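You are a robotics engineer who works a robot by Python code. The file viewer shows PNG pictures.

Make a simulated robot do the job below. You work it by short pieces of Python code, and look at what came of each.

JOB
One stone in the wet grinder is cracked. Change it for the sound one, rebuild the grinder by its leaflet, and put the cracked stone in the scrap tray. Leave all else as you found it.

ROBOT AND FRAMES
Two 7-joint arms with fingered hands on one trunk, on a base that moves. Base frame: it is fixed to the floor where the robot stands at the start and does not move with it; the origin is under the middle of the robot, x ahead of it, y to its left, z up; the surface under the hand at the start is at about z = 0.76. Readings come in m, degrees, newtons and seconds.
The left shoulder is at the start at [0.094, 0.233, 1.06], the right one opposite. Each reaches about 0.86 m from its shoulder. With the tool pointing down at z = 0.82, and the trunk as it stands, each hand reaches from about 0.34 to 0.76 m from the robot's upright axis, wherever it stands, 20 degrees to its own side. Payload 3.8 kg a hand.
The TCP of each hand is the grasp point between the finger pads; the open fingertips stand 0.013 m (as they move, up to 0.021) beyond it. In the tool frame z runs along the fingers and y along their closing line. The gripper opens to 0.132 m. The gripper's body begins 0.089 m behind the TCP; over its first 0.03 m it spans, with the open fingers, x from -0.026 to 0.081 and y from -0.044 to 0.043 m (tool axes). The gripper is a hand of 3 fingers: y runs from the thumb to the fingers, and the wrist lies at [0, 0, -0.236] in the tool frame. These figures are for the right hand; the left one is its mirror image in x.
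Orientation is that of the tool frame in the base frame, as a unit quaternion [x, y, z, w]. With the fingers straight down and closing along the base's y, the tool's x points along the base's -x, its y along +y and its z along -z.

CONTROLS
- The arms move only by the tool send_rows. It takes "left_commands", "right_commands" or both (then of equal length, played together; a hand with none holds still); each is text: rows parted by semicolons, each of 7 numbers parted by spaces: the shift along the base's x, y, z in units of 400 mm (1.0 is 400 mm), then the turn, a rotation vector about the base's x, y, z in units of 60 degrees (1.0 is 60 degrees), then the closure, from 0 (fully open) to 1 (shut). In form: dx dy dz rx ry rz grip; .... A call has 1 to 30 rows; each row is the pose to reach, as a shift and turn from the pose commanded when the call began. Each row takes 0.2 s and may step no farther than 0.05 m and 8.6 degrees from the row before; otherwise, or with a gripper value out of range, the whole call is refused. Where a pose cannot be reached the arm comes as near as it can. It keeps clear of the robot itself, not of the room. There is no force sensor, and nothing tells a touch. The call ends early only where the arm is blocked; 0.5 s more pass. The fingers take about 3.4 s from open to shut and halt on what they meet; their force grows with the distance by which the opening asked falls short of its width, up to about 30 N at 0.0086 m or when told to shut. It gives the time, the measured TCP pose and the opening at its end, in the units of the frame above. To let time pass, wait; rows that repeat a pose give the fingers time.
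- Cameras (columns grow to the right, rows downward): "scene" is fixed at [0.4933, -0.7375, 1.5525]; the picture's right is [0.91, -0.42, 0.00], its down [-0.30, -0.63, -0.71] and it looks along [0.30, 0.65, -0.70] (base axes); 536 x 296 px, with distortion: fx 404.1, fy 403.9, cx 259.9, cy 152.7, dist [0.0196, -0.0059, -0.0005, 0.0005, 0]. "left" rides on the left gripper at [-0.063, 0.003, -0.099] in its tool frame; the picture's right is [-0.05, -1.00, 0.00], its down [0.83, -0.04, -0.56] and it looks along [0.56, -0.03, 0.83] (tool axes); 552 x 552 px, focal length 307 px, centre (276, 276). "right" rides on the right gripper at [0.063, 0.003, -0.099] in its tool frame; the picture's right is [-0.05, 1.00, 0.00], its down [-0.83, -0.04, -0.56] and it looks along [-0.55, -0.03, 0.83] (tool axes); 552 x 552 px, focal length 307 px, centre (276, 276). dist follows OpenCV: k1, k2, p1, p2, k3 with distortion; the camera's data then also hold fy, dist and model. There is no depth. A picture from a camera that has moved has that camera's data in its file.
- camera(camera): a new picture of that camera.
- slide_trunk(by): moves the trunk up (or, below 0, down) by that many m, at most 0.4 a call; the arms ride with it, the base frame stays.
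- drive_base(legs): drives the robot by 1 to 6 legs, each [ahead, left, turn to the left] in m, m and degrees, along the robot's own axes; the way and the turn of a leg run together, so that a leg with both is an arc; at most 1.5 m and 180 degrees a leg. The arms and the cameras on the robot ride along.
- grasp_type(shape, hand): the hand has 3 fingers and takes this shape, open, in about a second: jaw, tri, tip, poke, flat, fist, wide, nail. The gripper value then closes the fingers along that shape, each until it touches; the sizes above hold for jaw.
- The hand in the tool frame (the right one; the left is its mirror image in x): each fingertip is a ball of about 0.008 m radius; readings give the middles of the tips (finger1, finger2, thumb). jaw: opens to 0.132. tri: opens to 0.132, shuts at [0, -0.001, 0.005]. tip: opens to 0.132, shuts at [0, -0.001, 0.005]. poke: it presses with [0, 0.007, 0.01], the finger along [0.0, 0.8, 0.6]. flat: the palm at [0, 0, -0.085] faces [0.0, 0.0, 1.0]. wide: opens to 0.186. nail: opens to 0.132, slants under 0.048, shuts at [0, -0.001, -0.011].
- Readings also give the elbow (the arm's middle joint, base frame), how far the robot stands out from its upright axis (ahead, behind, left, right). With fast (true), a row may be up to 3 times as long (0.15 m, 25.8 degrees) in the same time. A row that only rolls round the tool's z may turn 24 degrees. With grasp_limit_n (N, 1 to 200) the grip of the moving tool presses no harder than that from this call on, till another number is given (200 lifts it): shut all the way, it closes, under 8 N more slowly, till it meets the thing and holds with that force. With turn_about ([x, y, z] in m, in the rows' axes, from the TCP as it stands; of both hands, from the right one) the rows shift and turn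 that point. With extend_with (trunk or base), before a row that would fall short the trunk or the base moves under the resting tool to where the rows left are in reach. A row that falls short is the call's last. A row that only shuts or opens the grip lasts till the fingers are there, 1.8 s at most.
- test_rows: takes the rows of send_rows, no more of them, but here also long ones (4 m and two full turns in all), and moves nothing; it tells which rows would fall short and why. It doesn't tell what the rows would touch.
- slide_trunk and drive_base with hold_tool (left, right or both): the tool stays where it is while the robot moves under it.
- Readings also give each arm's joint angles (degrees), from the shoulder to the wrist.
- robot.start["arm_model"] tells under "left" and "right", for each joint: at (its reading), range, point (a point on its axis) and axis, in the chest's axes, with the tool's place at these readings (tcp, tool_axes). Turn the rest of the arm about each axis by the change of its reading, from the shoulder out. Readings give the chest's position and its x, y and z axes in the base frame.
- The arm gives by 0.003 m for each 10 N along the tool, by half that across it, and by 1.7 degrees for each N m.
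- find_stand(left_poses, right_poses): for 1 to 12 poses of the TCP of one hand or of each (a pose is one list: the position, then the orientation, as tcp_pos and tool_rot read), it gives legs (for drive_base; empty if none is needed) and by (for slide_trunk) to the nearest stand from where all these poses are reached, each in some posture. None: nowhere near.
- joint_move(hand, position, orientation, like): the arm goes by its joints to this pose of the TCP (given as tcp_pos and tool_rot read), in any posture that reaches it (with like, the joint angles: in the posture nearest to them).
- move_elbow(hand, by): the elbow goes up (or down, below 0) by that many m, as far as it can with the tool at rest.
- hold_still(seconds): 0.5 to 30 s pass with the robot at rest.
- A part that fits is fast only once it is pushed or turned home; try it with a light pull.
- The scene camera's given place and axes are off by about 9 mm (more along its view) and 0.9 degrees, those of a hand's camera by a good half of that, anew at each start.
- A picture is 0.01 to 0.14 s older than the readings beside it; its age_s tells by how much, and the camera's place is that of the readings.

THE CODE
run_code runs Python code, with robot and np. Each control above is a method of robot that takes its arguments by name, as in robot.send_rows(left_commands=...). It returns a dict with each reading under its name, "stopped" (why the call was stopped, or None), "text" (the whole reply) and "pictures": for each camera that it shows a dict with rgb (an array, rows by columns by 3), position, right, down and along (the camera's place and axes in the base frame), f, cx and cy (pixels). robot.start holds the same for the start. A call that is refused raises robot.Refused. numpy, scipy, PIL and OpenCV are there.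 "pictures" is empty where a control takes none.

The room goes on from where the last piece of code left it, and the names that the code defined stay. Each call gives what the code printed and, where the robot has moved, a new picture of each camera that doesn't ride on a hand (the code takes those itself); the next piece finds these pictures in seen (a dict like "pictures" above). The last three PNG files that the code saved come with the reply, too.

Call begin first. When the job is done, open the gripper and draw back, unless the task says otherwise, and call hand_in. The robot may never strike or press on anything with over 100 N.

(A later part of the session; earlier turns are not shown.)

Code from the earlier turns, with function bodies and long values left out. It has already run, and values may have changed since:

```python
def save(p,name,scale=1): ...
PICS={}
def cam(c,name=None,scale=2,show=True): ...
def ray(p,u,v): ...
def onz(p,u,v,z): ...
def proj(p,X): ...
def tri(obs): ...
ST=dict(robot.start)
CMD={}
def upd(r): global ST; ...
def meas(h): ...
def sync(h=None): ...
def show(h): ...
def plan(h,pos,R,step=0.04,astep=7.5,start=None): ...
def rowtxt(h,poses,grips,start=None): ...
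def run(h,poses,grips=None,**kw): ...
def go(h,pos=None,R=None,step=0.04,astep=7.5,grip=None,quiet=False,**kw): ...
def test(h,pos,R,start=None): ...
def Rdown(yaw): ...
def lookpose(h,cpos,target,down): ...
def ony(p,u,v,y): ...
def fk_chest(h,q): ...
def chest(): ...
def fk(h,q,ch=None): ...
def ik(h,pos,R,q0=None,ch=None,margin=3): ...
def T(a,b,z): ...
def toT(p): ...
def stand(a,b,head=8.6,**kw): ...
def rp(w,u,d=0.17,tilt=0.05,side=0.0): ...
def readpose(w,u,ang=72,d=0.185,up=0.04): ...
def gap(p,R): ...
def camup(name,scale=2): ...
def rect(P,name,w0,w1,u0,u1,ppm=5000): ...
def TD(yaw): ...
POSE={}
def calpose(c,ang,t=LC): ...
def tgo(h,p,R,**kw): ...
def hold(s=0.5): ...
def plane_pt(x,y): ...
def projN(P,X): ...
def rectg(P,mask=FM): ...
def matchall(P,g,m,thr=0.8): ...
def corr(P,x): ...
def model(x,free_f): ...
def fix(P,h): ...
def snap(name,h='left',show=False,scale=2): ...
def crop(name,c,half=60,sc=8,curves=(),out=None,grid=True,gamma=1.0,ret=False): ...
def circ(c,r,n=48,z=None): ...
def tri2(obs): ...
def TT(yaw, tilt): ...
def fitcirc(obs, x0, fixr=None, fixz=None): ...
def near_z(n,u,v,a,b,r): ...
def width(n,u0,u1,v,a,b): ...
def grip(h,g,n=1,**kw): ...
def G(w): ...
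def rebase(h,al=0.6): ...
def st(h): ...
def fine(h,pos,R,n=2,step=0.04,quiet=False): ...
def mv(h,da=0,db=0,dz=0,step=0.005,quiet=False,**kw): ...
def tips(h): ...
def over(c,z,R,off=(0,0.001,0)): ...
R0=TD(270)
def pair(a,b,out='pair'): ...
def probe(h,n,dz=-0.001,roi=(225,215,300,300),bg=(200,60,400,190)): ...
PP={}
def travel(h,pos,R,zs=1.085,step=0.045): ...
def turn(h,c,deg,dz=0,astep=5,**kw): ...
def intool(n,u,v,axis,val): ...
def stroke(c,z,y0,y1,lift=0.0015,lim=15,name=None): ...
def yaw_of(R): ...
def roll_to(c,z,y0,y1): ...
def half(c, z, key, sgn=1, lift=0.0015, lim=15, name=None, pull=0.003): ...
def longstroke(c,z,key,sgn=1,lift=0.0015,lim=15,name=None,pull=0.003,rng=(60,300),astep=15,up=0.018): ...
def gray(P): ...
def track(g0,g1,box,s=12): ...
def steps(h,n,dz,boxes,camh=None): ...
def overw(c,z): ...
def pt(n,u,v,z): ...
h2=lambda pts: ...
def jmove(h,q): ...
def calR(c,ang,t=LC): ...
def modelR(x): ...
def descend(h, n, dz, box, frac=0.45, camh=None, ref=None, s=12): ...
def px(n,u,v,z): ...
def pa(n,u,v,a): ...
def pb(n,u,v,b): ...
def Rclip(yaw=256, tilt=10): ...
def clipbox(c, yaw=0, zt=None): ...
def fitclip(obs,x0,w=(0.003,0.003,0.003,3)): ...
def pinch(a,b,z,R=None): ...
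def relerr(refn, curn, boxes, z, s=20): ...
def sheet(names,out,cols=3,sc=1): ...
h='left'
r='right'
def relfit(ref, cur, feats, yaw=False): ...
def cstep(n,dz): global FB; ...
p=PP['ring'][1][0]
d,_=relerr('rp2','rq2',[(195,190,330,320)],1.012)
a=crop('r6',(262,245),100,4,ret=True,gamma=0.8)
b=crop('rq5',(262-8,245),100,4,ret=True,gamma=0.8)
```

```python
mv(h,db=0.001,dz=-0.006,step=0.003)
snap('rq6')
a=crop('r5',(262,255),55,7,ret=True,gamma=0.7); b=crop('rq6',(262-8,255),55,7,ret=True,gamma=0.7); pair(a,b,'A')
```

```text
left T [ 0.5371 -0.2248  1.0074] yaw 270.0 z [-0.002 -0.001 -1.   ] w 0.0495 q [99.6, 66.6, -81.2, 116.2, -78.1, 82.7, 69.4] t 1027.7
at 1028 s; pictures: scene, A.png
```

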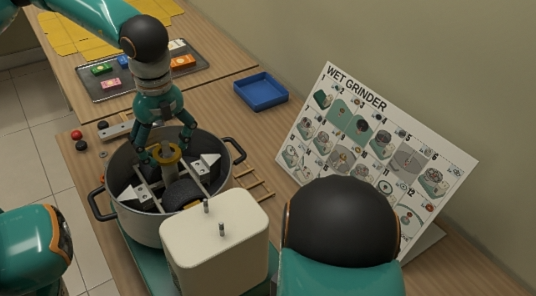

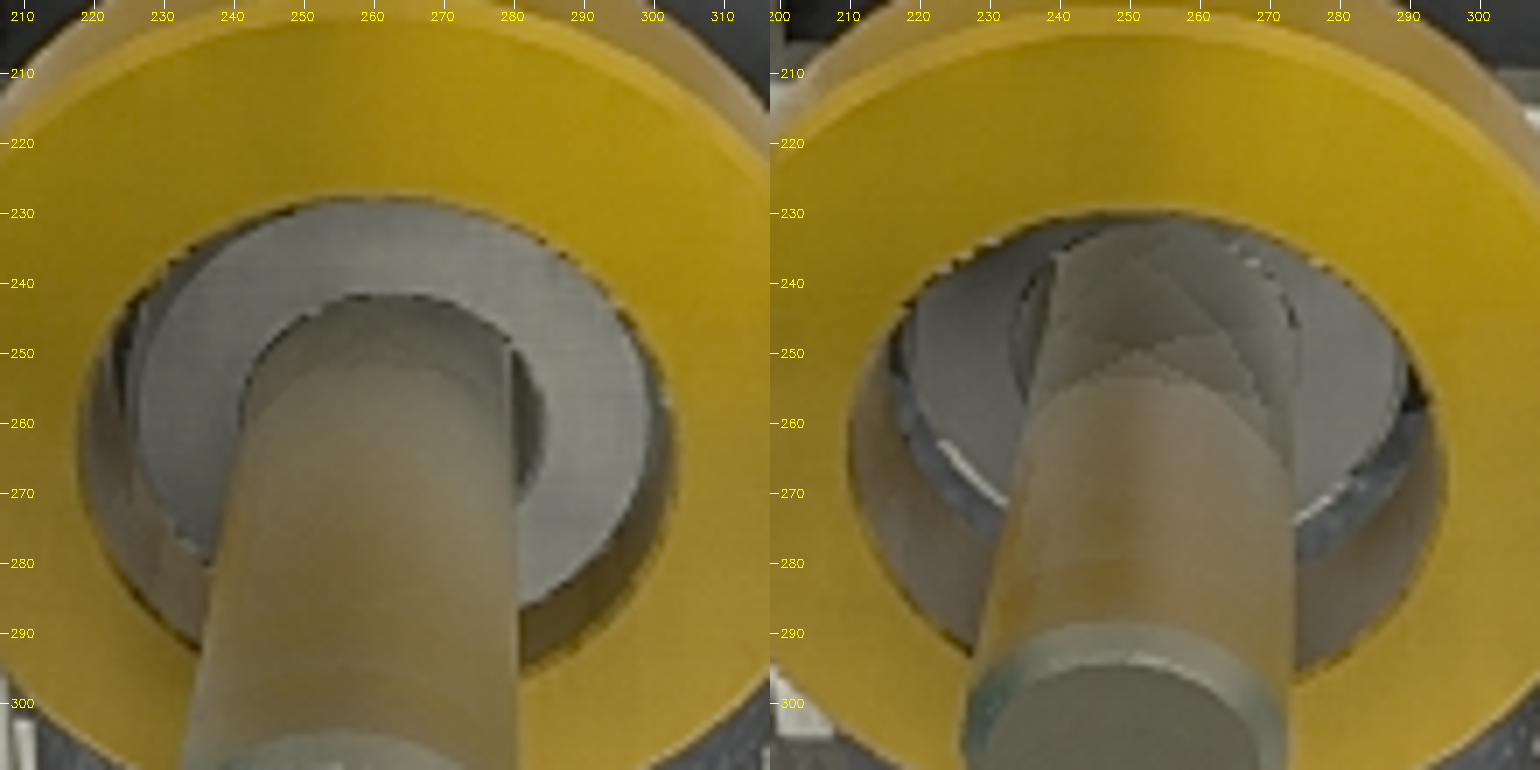

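```python
def rstep(n,dz,box,ref):
    gc=gray(PICS[ref])
    for i in range(n):
        mv(h,dz=dz,quiet=True); g1=gray(snap('pr')); t=track(gc,g1,box,10)
        print('cmd %.4f meas %.4f w %.4f'%(CMD[h][0][2],ST[h+'_tcp_pos'][2],ST[h+'_gripper_width']),'part',t)
        if not np.isfinite(t[0]) or np.hypot(t[0],t[1])>2.5: print('part moved'); return False
    return True
RB=(200,200,300,228)
ok=rstep(4,-0.0025,RB,'rq6')
snap('rq7')
a=crop('r5',(262,255),100,4,ret=True,gamma=0.8); b=crop('rq7',(262-8,255),100,4,ret=True,gamma=0.8); pair(a,b,'A')
```

```text
cmd 1.0035 meas 1.0045 w 0.0495 part [-0.    0.02  0.99]
cmd 1.0010 meas 1.0011 w 0.0495 part [-0.05 -0.01  0.98]
cmd 0.9985 meas 1.0004 w 0.0495 part [-0.1   0.    0.97]
cmd 0.9960 meas 0.9967 w 0.0495 part [-0.04  0.03  0.97]
at 1030 s; pictures: scene, A.png
```

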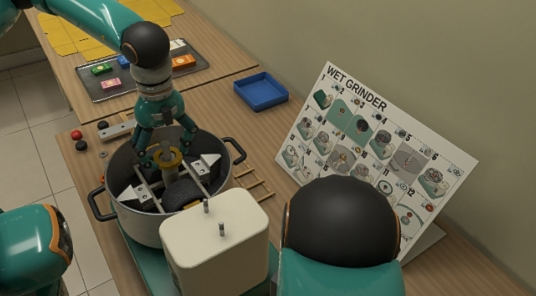

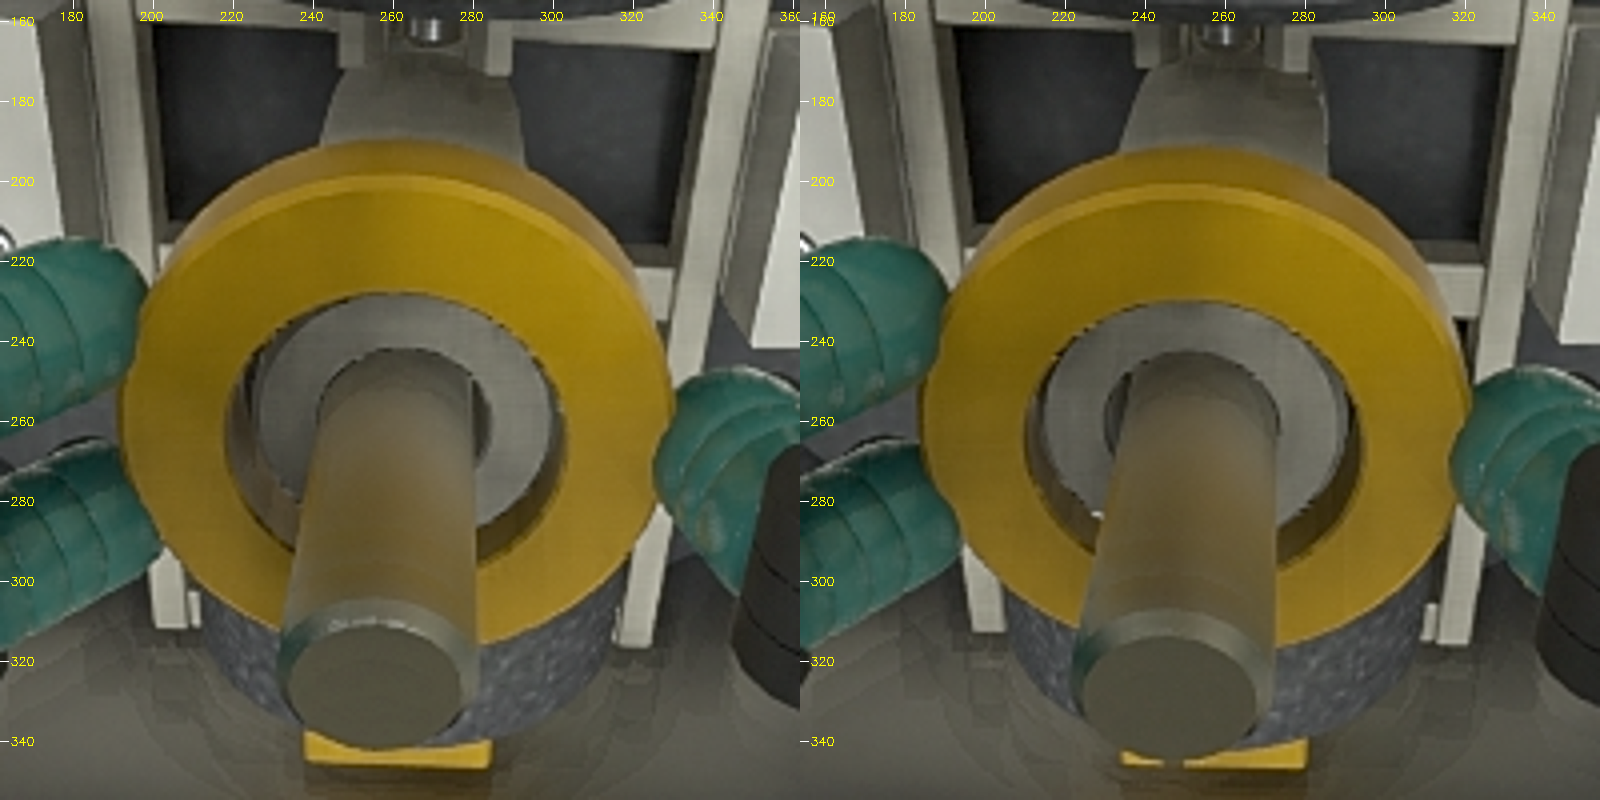

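```python
RB=(205,205,300,228)
ok=rstep(5,-0.005,RB,'rq7')
snap('rq8')
if ok: ok=rstep(8,-0.003,(200,225,220,290),'rq8')
snap('rq9'); st(h)
sheet(['r4','rq8','r3','rq9'],'A',cols=2,sc=1.3)
```

```text
cmd 0.9910 meas 0.9917 w 0.0495 part [-0.22  0.04  0.99]
cmd 0.9860 meas 0.9870 w 0.0495 part [-0.24  0.05  0.96]
cmd 0.9810 meas 0.9821 w 0.0495 part [-0.11  0.05  0.95]
cmd 0.9760 meas 0.9768 w 0.0495 part [-0.07  0.05  0.94]
cmd 0.9710 meas 0.9721 w 0.0495 part [-0.08  0.07  0.93]
cmd 0.9680 meas 0.9672 w 0.0495 part [0.19 0.47 0.87]
cmd 0.9650 meas 0.9652 w 0.0495 part [0.05 0.16 0.83]
cmd 0.9620 meas 0.9620 w 0.0495 part [0.11 0.34 0.78]
cmd 0.9590 meas 0.9596 w 0.0495 part [-0.22 -0.49  0.8 ]
cmd 0.9560 meas 0.9563 w 0.0495 part [-0.87  1.41  0.86]
cmd 0.9530 meas 0.9536 w 0.0495 part [-0.01  0.03  0.88]
cmd 0.9500 meas 0.9510 w 0.0495 part [-0.1  -0.12  0.87]
cmd 0.9470 meas 0.9474 w 0.0495 part [-0.06 -0.    0.87]
left T [ 0.5373 -0.2244  0.9474] yaw 270.0 z [-0.002 -0.001 -1.   ] w 0.0495 q [93.6, 64.2, -84.0, 116.6, -85.5, 77.8, 71.1] t 1037.3
at 1037 s; pictures: scene, A.png
```

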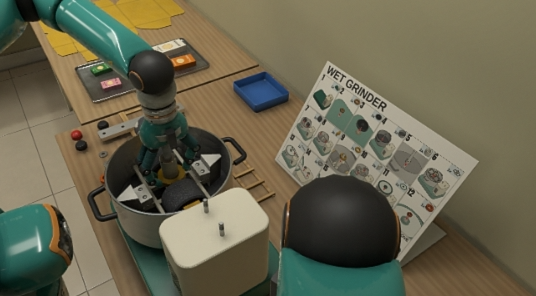

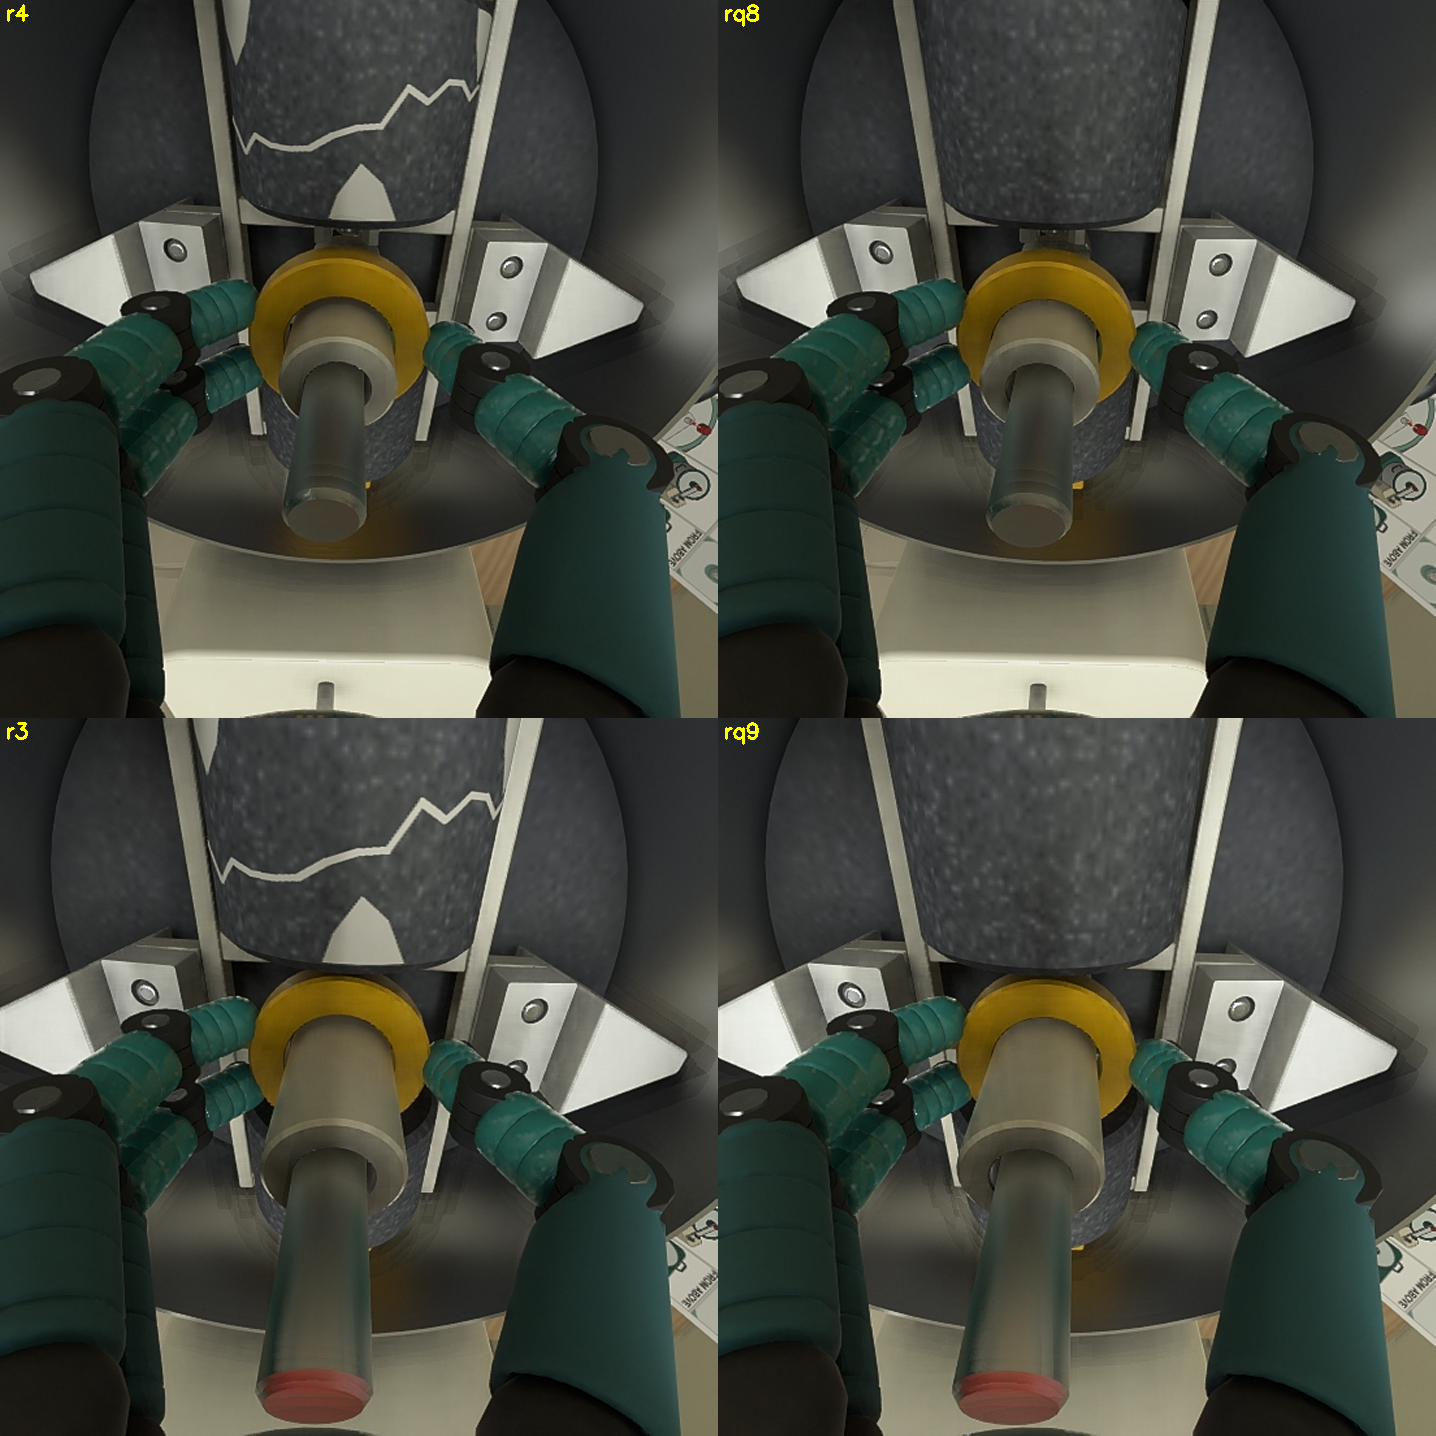

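```python
descend(h,5,-0.0018,(385,200,460,260),frac=0.4,s=8)
snap('rq10'); st(h)
print(grip(h,G(0.064),2)[0])
snap('rq11')
a=crop('r2',(262,255),100,4,ret=True,gamma=0.8); b=crop('rq11',(262-8,255),100,4,ret=True,gamma=0.8); pair(a,b,'A')
print(track(gray(PICS['rq10']),gray(PICS['rq11']),(205,205,300,232),8))
```

```text
cmd 0.9452 meas 0.9464 w 0.0495 [-0.23  2.55  0.97]
cmd 0.9434 meas 0.9448 w 0.0492 [2.81 1.55 0.96]
cmd 0.9416 meas 0.9428 w 0.0492 [1.13 1.16 0.99]
cmd 0.9398 meas 0.9398 w 0.0492 [2.32 2.2  0.97]
cmd 0.9380 meas 0.9395 w 0.0492 [0.32 0.43 0.98]
left T [ 0.538  -0.2256  0.9395] yaw 270.2 z [ 0.  0. -1.] w 0.0492 q [92.8, 63.9, -84.4, 116.5, -86.4, 77.2, 71.2] t 1039.8
0.0648
[0.07 0.52 0.96]
at 1041 s; pictures: scene, A.png
```

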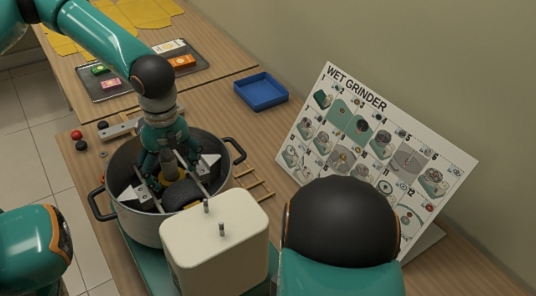

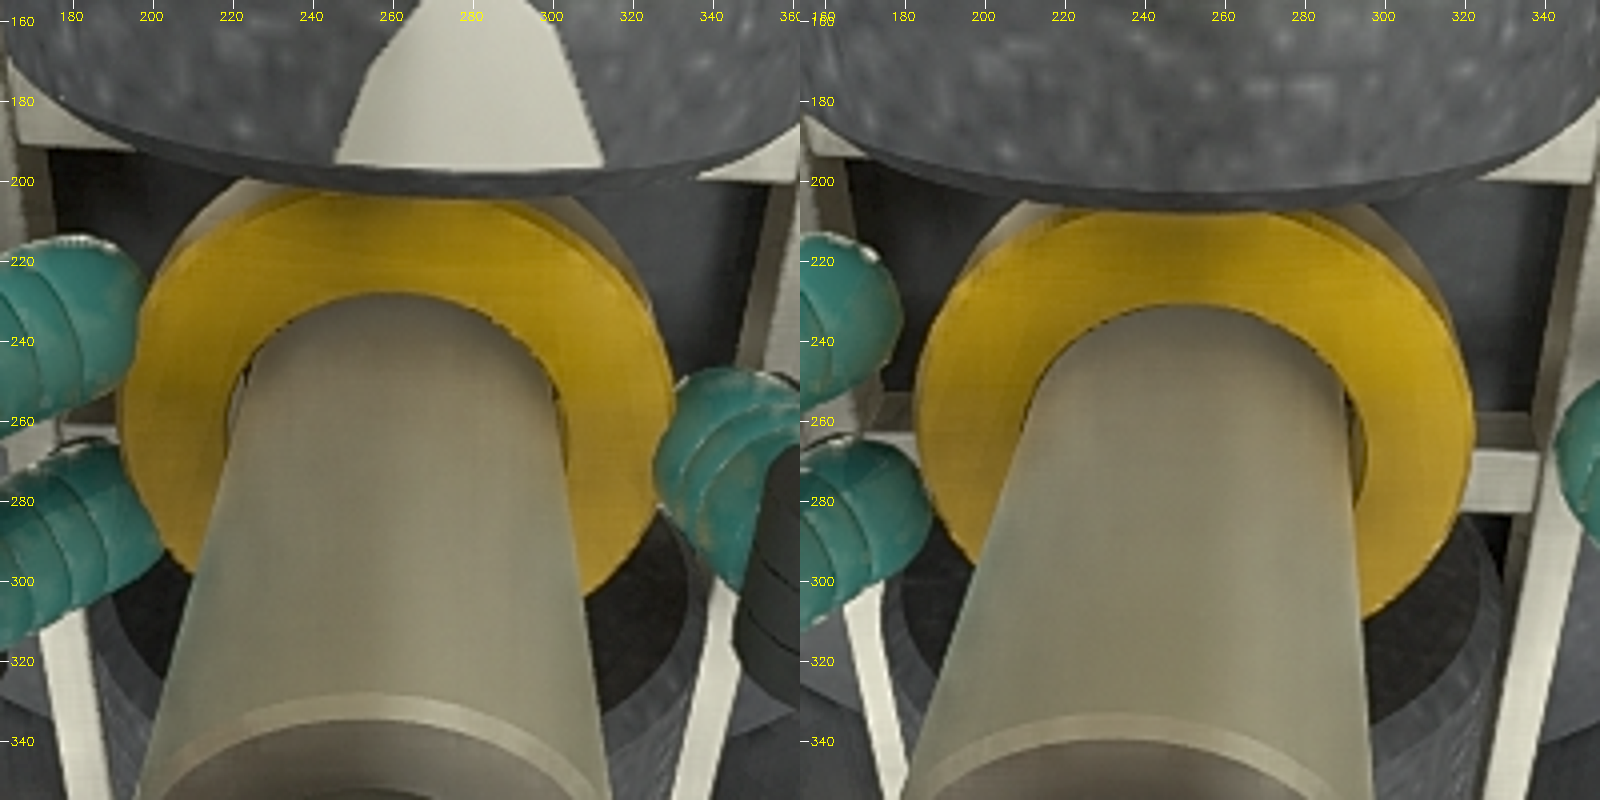

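```python
mv(h,da=-0.0025,dz=0.002,quiet=True)
mv(h,dz=0.13,step=0.015)
for n in ['i1','i2','i3','i4','i5','i6','c1x','c2x','lid0','e0','e2','e3','e4','ld0','ld1','ld2','ld2l','ld3','ld4','ld5','ld6','ld7l','lp0','lp1']:
    hh,pp,RR=POSE[n]; M=RR.as_matrix(); x=toT(M[:,0]); print(n,hh,np.round(toT(pp),4),'yaw %.1f'%(np.degrees(np.arctan2(x[1],x[0]))%360),np.round(toT(M[:,2]),3))
sheet(['i1','i2','i3','i4','i5','i6'],'A')
sheet(['ld1','ld2','ld4','ld5','ld6','lp1'],'B')
sheet(['ld2l','ld7l','lp0'],'C')
```

```text
left T [ 0.5355 -0.2246  1.0703] yaw 270.0 z [ 0.001 -0.002 -1.   ] w 0.0646 q [104.2, 67.6, -76.6, 113.5, -71.4, 89.5, 67.9] t 1043.9
i1 left [ 0.5342 -0.2097  1.081 ] yaw 269.8 [ 0.002  0.001 -1.   ]
i2 left [ 0.5333 -0.1795  1.0712] yaw 180.0 [ 0.002 -0.002 -1.   ]
i3 left [ 0.5353 -0.2102  1.08  ] yaw 100.0 [-0.004  0.001 -1.   ]
i4 left [ 0.5331 -0.1339  1.0204] yaw 269.9 [ 0.003  0.003 -1.   ]
i5 left [ 0.4702 -0.1896  1.0066] yaw 334.9 [ 0.285 -0.129 -0.95 ]
i6 left [ 0.5998 -0.21    0.9999] yaw 190.0 [-0.173 -0.032 -0.984]
c1x left [ 0.5361 -0.1836  0.986 ] yaw 270.3 [ 0.002  0.001 -1.   ]
c2x left [ 0.5491 -0.1361  1.0009] yaw 179.8 [-0.002  0.    -1.   ]
lid0 left [0.5001 0.0205 1.0992] yaw 269.9 [ 0.003  0.003 -1.   ]
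e0 right [ 0.7581 -0.5576  1.1212] yaw 165.2 [ 0.009  0.819 -0.574]
e2 right [ 0.7644 -0.4644  1.1099] yaw 177.9 [ 0.014  0.417 -0.909]
e3 right [ 0.7779 -0.5019  1.1302] yaw 125.7 [ 0.359  0.834 -0.419]
e4 right [ 0.7961 -0.4281  1.1404] yaw 63.3 [ 0.739  0.489 -0.463]
ld0 right [ 0.5341 -0.227   1.0397] yaw 289.8 [-0.001 -0.002 -1.   ]
ld1 right [ 0.5337 -0.2261  0.9887] yaw 289.8 [-0.001 -0.002 -1.   ]
ld2 right [ 0.5329 -0.225   0.9988] yaw 289.7 [ 0.005  0.006 -1.   ]
ld2l left [0.4991 0.0215 1.1001] yaw 269.9 [ 0.003  0.003 -1.   ]
ld3 right [ 0.5331 -0.2249  0.9986] yaw 289.8 [ 0.007  0.005 -1.   ]
ld4 right [ 0.5347 -0.2271  1.0171] yaw 289.8 [ 0.004  0.002 -1.   ]
ld5 right [ 0.5332 -0.225   1.0495] yaw 289.8 [ 0.004  0.005 -1.   ]
ld6 right [ 0.5358 -0.2254  1.0785] yaw 289.8 [ 0.004  0.002 -1.   ]
ld7l left [0.4991 0.0215 1.1   ] yaw 269.9 [ 0.003  0.003 -1.   ]
lp0 right [ 0.5299 -0.6651  0.8004] yaw 290.3 [ 0.003  0.    -1.   ]
lp1 right [ 0.5288 -0.6638  0.7856] yaw 290.2 [ 0.002 -0.001 -1.   ]
at 1044 s; pictures: scene, A.png, B.png, C.png
```

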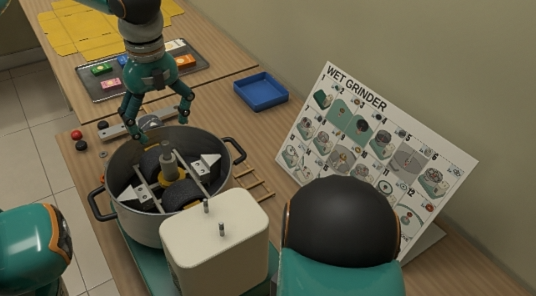

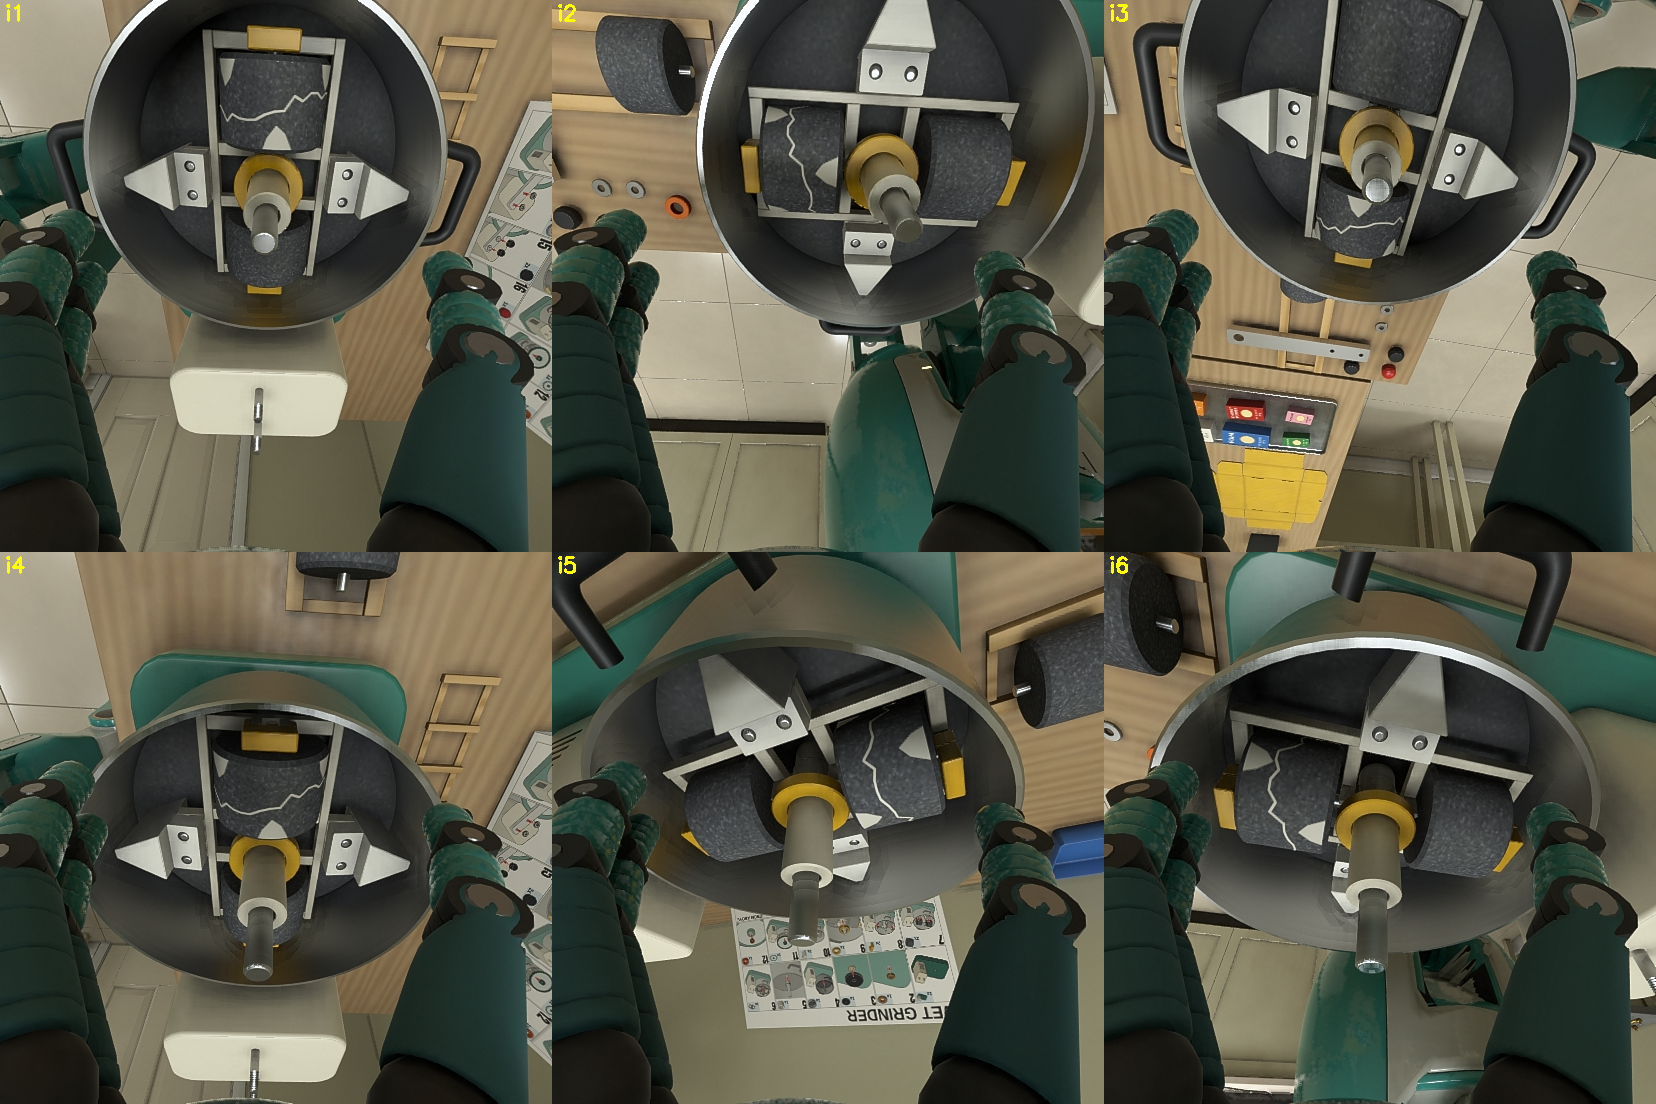

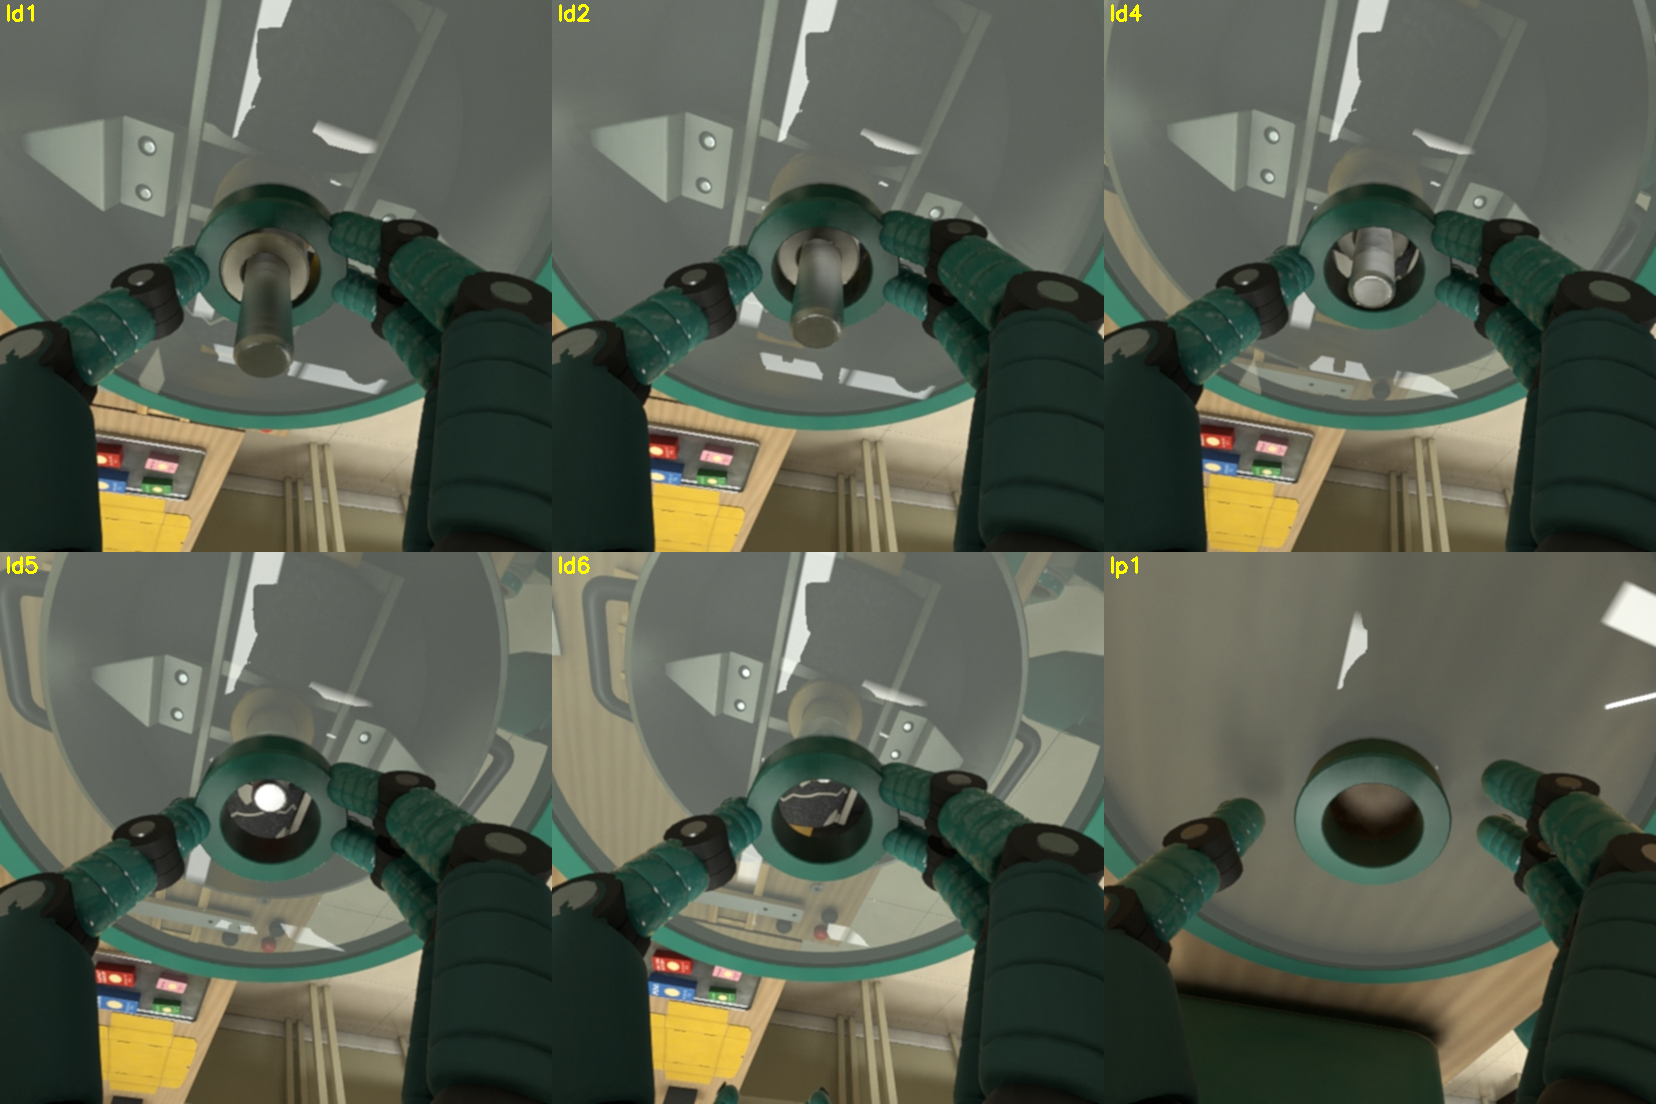

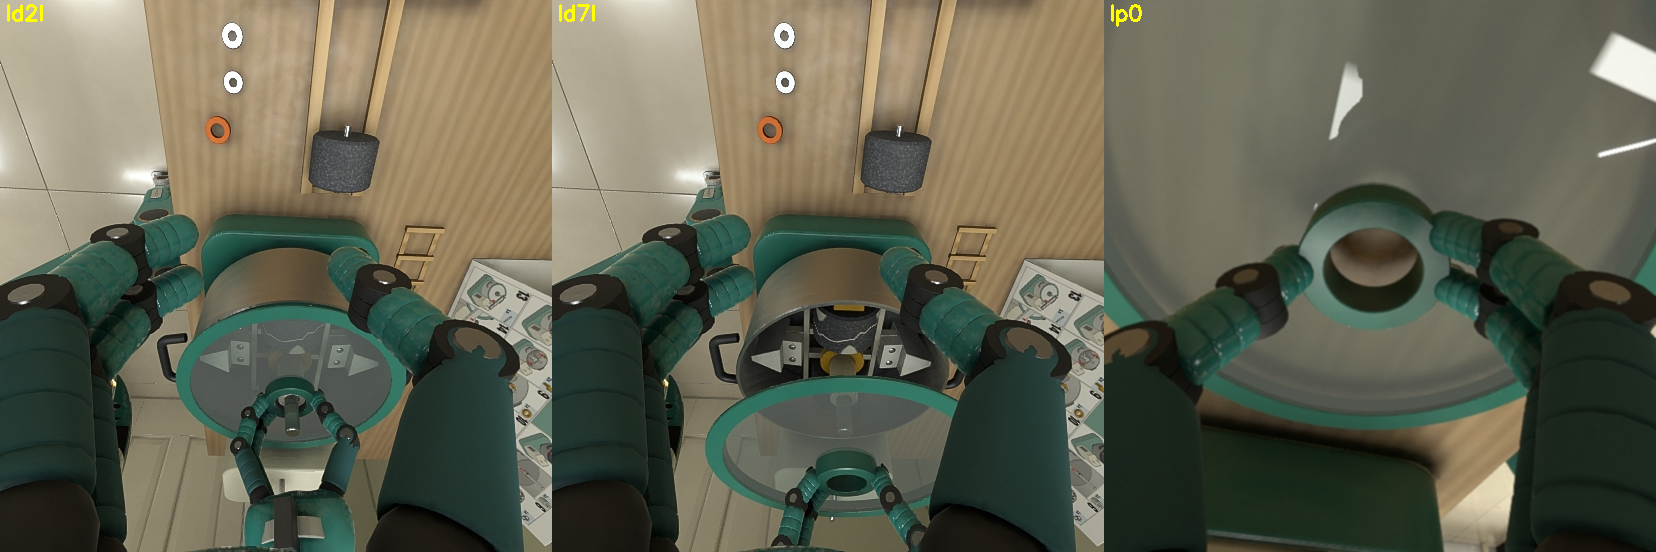

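```python
grip(h,0.0,1)
fine(h,POSE['i1'][1],R0); snap('j1')
go(h,T(0.598,-0.21,1.08),TT(190,10),quiet=True)
fine(h,POSE['i6'][1],TT(190,10),step=0.02); snap('j6')
mv(h,dz=0.1,step=0.03,quiet=True)
go(h,T(0.50,0.02,1.10),R0,quiet=True); st(h)
a=crop('i1',(265,165),160,3,ret=True,gamma=0.8); b=crop('j1',(265,165),160,3,ret=True,gamma=0.8); pair(a,b,'A')
a=crop('i6',(265,250),160,3,ret=True,gamma=0.8); b=crop('j6',(265,250),160,3,ret=True,gamma=0.8); pair(a,b,'B')
```

```text
left T [ 0.5348 -0.2103  1.0812] yaw 270.2 z [-0.001  0.002 -1.   ] w 0.1319 q [105.8, 70.4, -77.4, 113.7, -69.9, 90.0, 65.7] t 1046.4
left T [ 0.5997 -0.2086  0.9991] yaw 190.0 z [-0.173 -0.034 -0.984] w 0.1319 q [91.7, 57.8, -73.3, 90.8, -74.7, 94.1, -27.5] t 1051.3
left T [0.4998 0.0193 1.0999] yaw 270.0 z [-0.    -0.006 -1.   ] w 0.1319 q [93.3, 103.1, -71.0, 109.9, -69.6, 95.9, 29.2] t 1055.2
at 1055 s; pictures: scene, A.png, B.png
```

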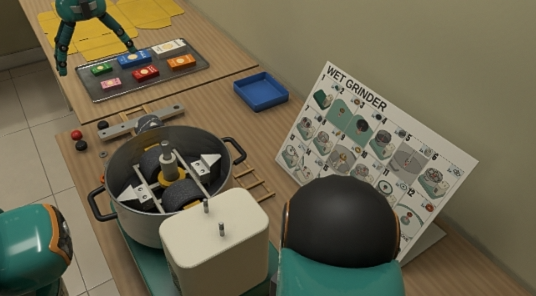

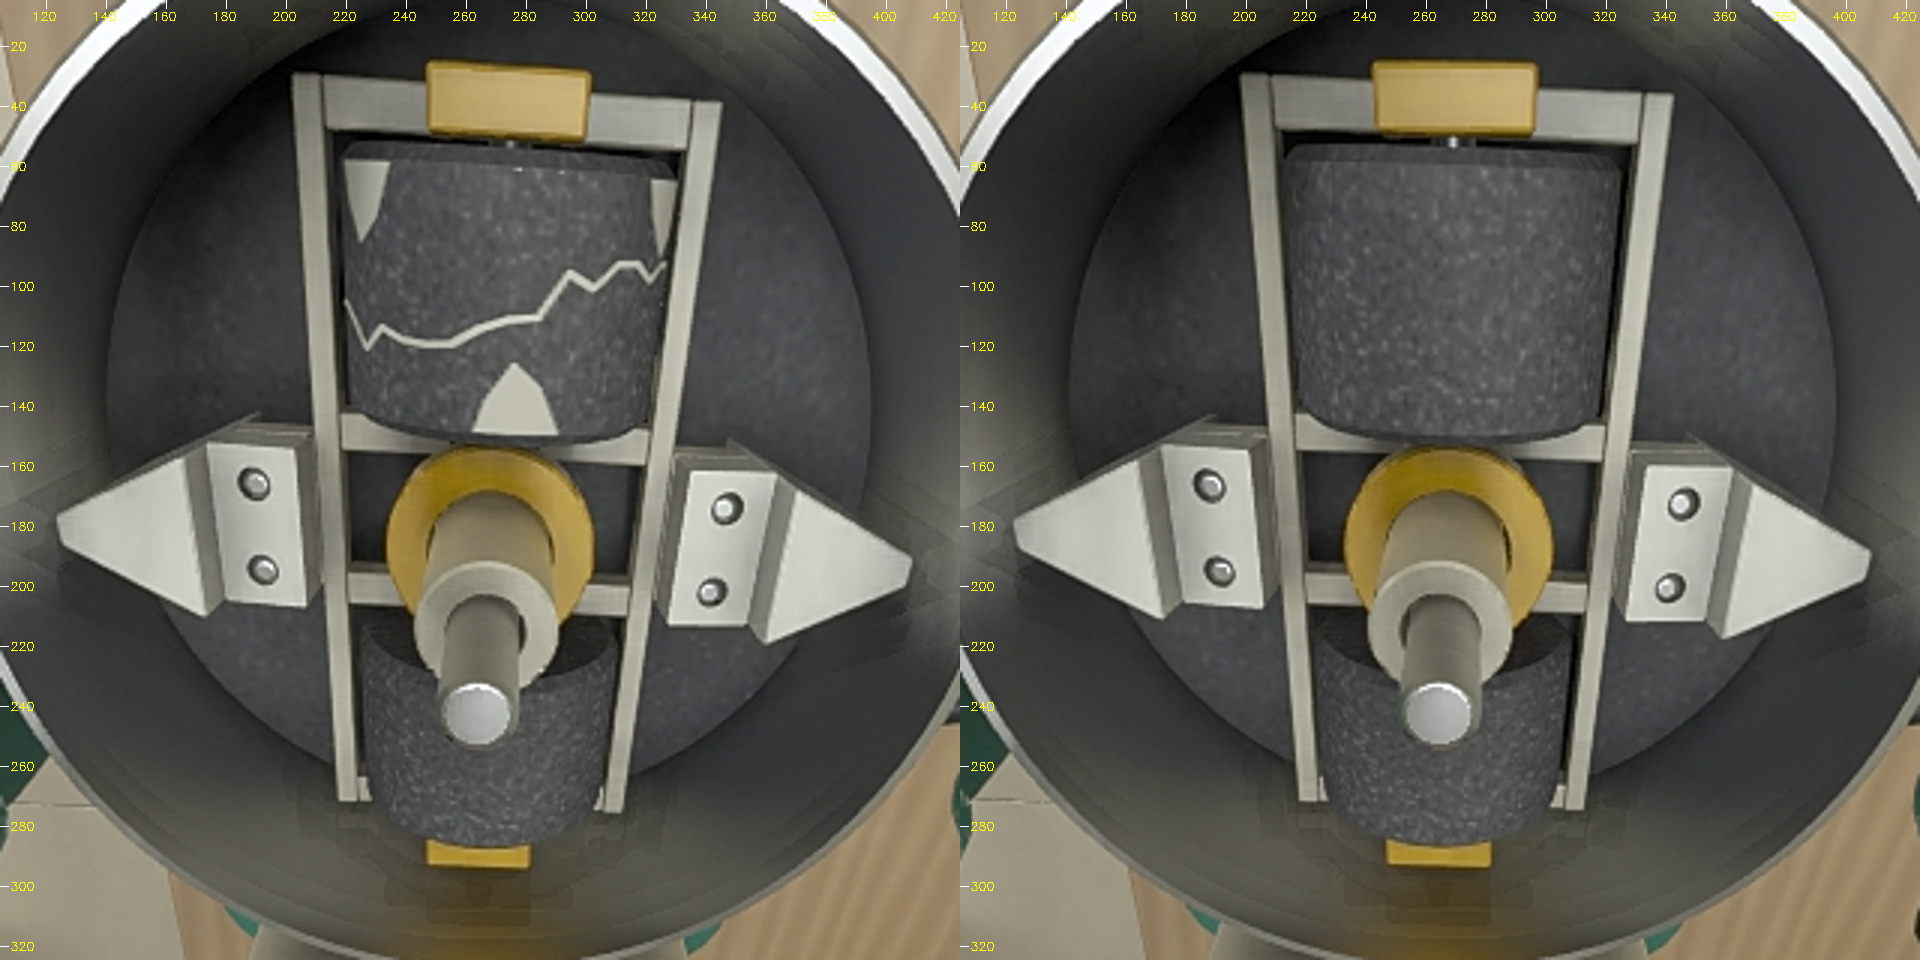

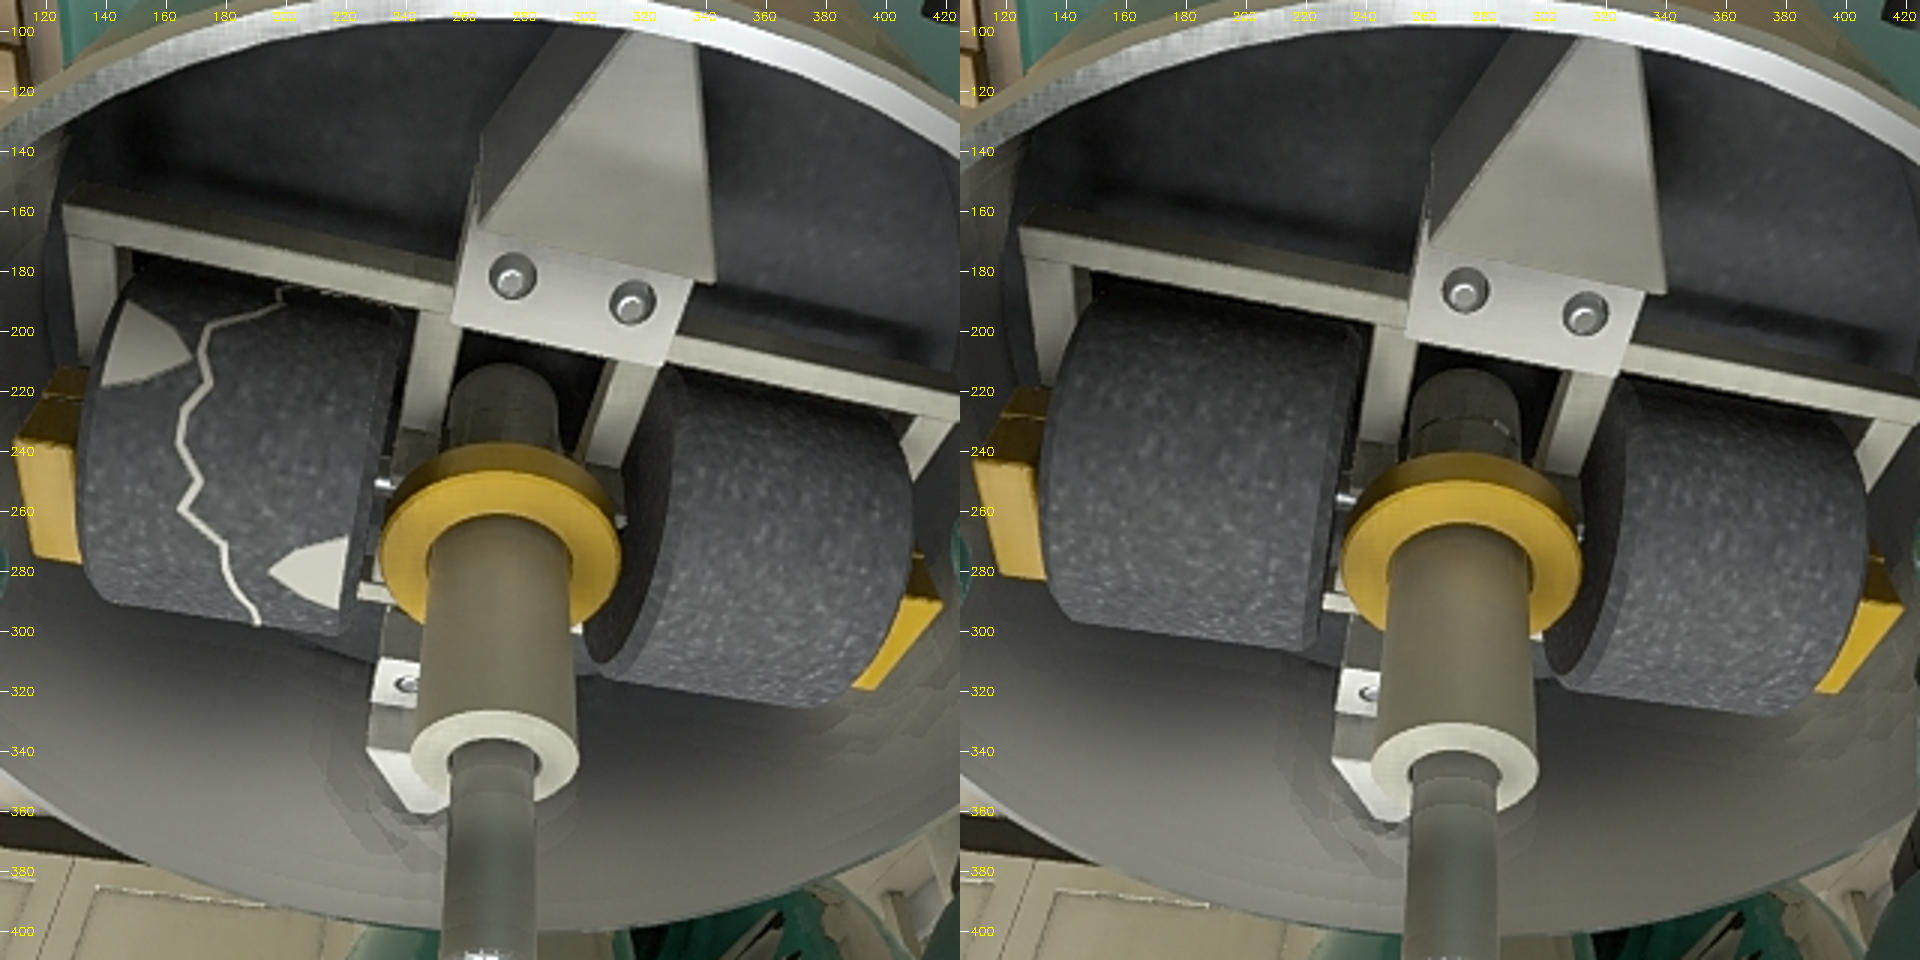

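```python
RL=TD(290)
grip(r,G(0.08),1)
p=PP['lid'][1][0]
go(r,T(0.53,-0.665,1.08),RL,quiet=True)
go(r,p+[0,0,0.045],RL,step=0.035,quiet=True)
fine(r,p+[0,0,0.03],RL)
snap('lq0','right',show=True)
```

```text
right T [ 0.528  -0.6627  0.8151] yaw 290.2 z [ 0.001  0.002 -1.   ] w 0.0791 q [80.3, 71.1, -96.1, 114.0, -99.3, 60.9, 42.0] t 1060.4
at 1060 s; pictures: scene, lq0.png
```

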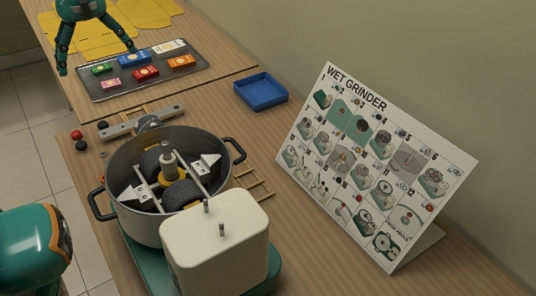

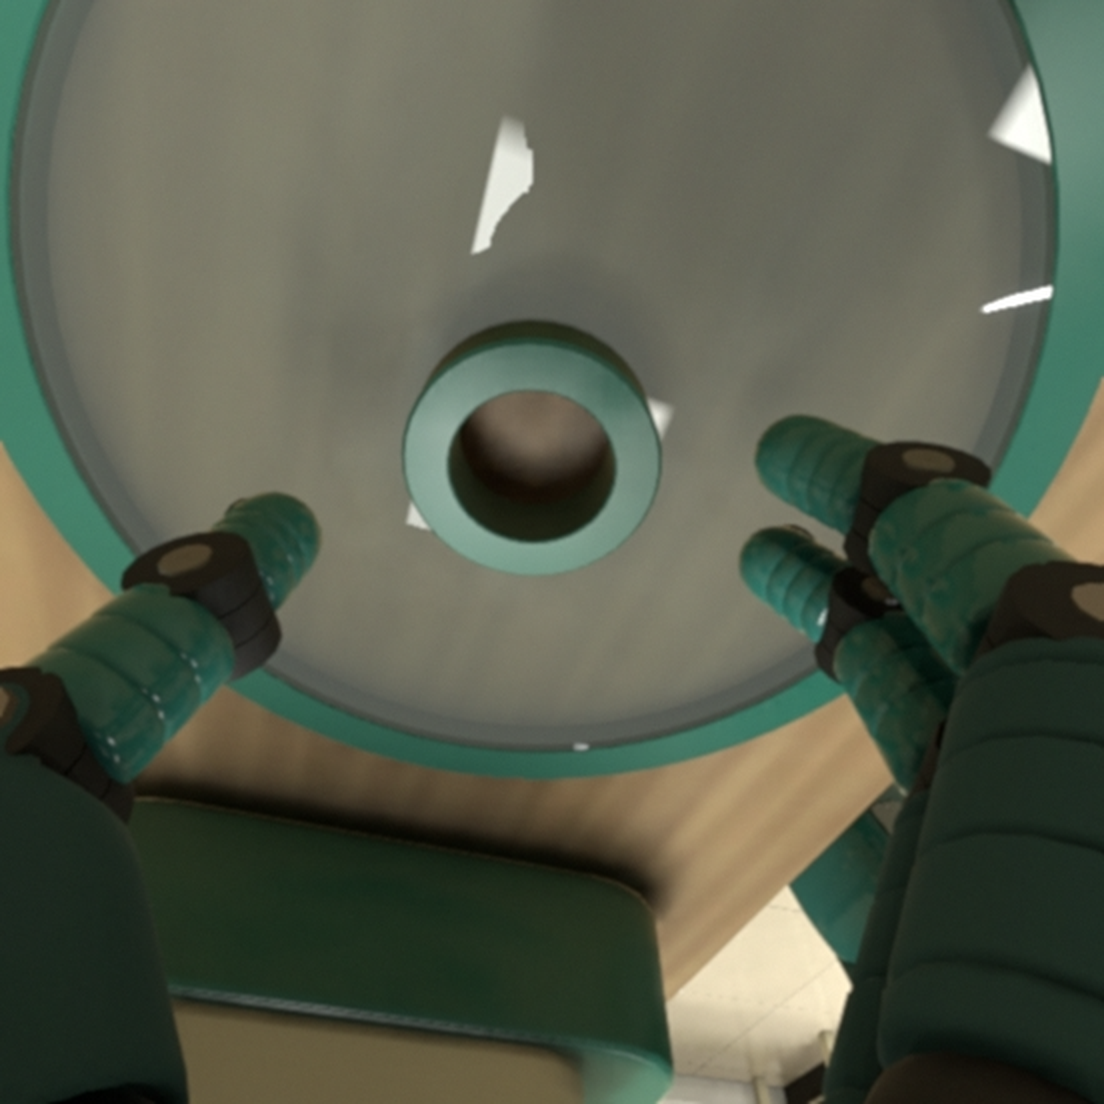

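```python
fine(r,T(0.5292,-0.6645,0.7872),RL,step=0.008)
snap('lq1','right')
d,_=relerr('lp1','lq1',[(195,185,345,335)],0.785)
a=crop('ld1',(270,260),100,4,ret=True); b=crop('lq1',(270,260),100,4,ret=True); pair(a,b,'A')
```

```text
right T [ 0.5287 -0.6659  0.787 ] yaw 289.8 z [-0.003 -0.003 -1.   ] w 0.0791 q [77.4, 68.7, -96.8, 111.0, -101.8, 59.0, 42.4] t 1062.7
  box [-5.   -1.41  0.99] [1.6951 0.7962]
shift mm [1.6951 0.7962] yaw 0 dz 1.4
at 1063 s; pictures: scene, A.png
```

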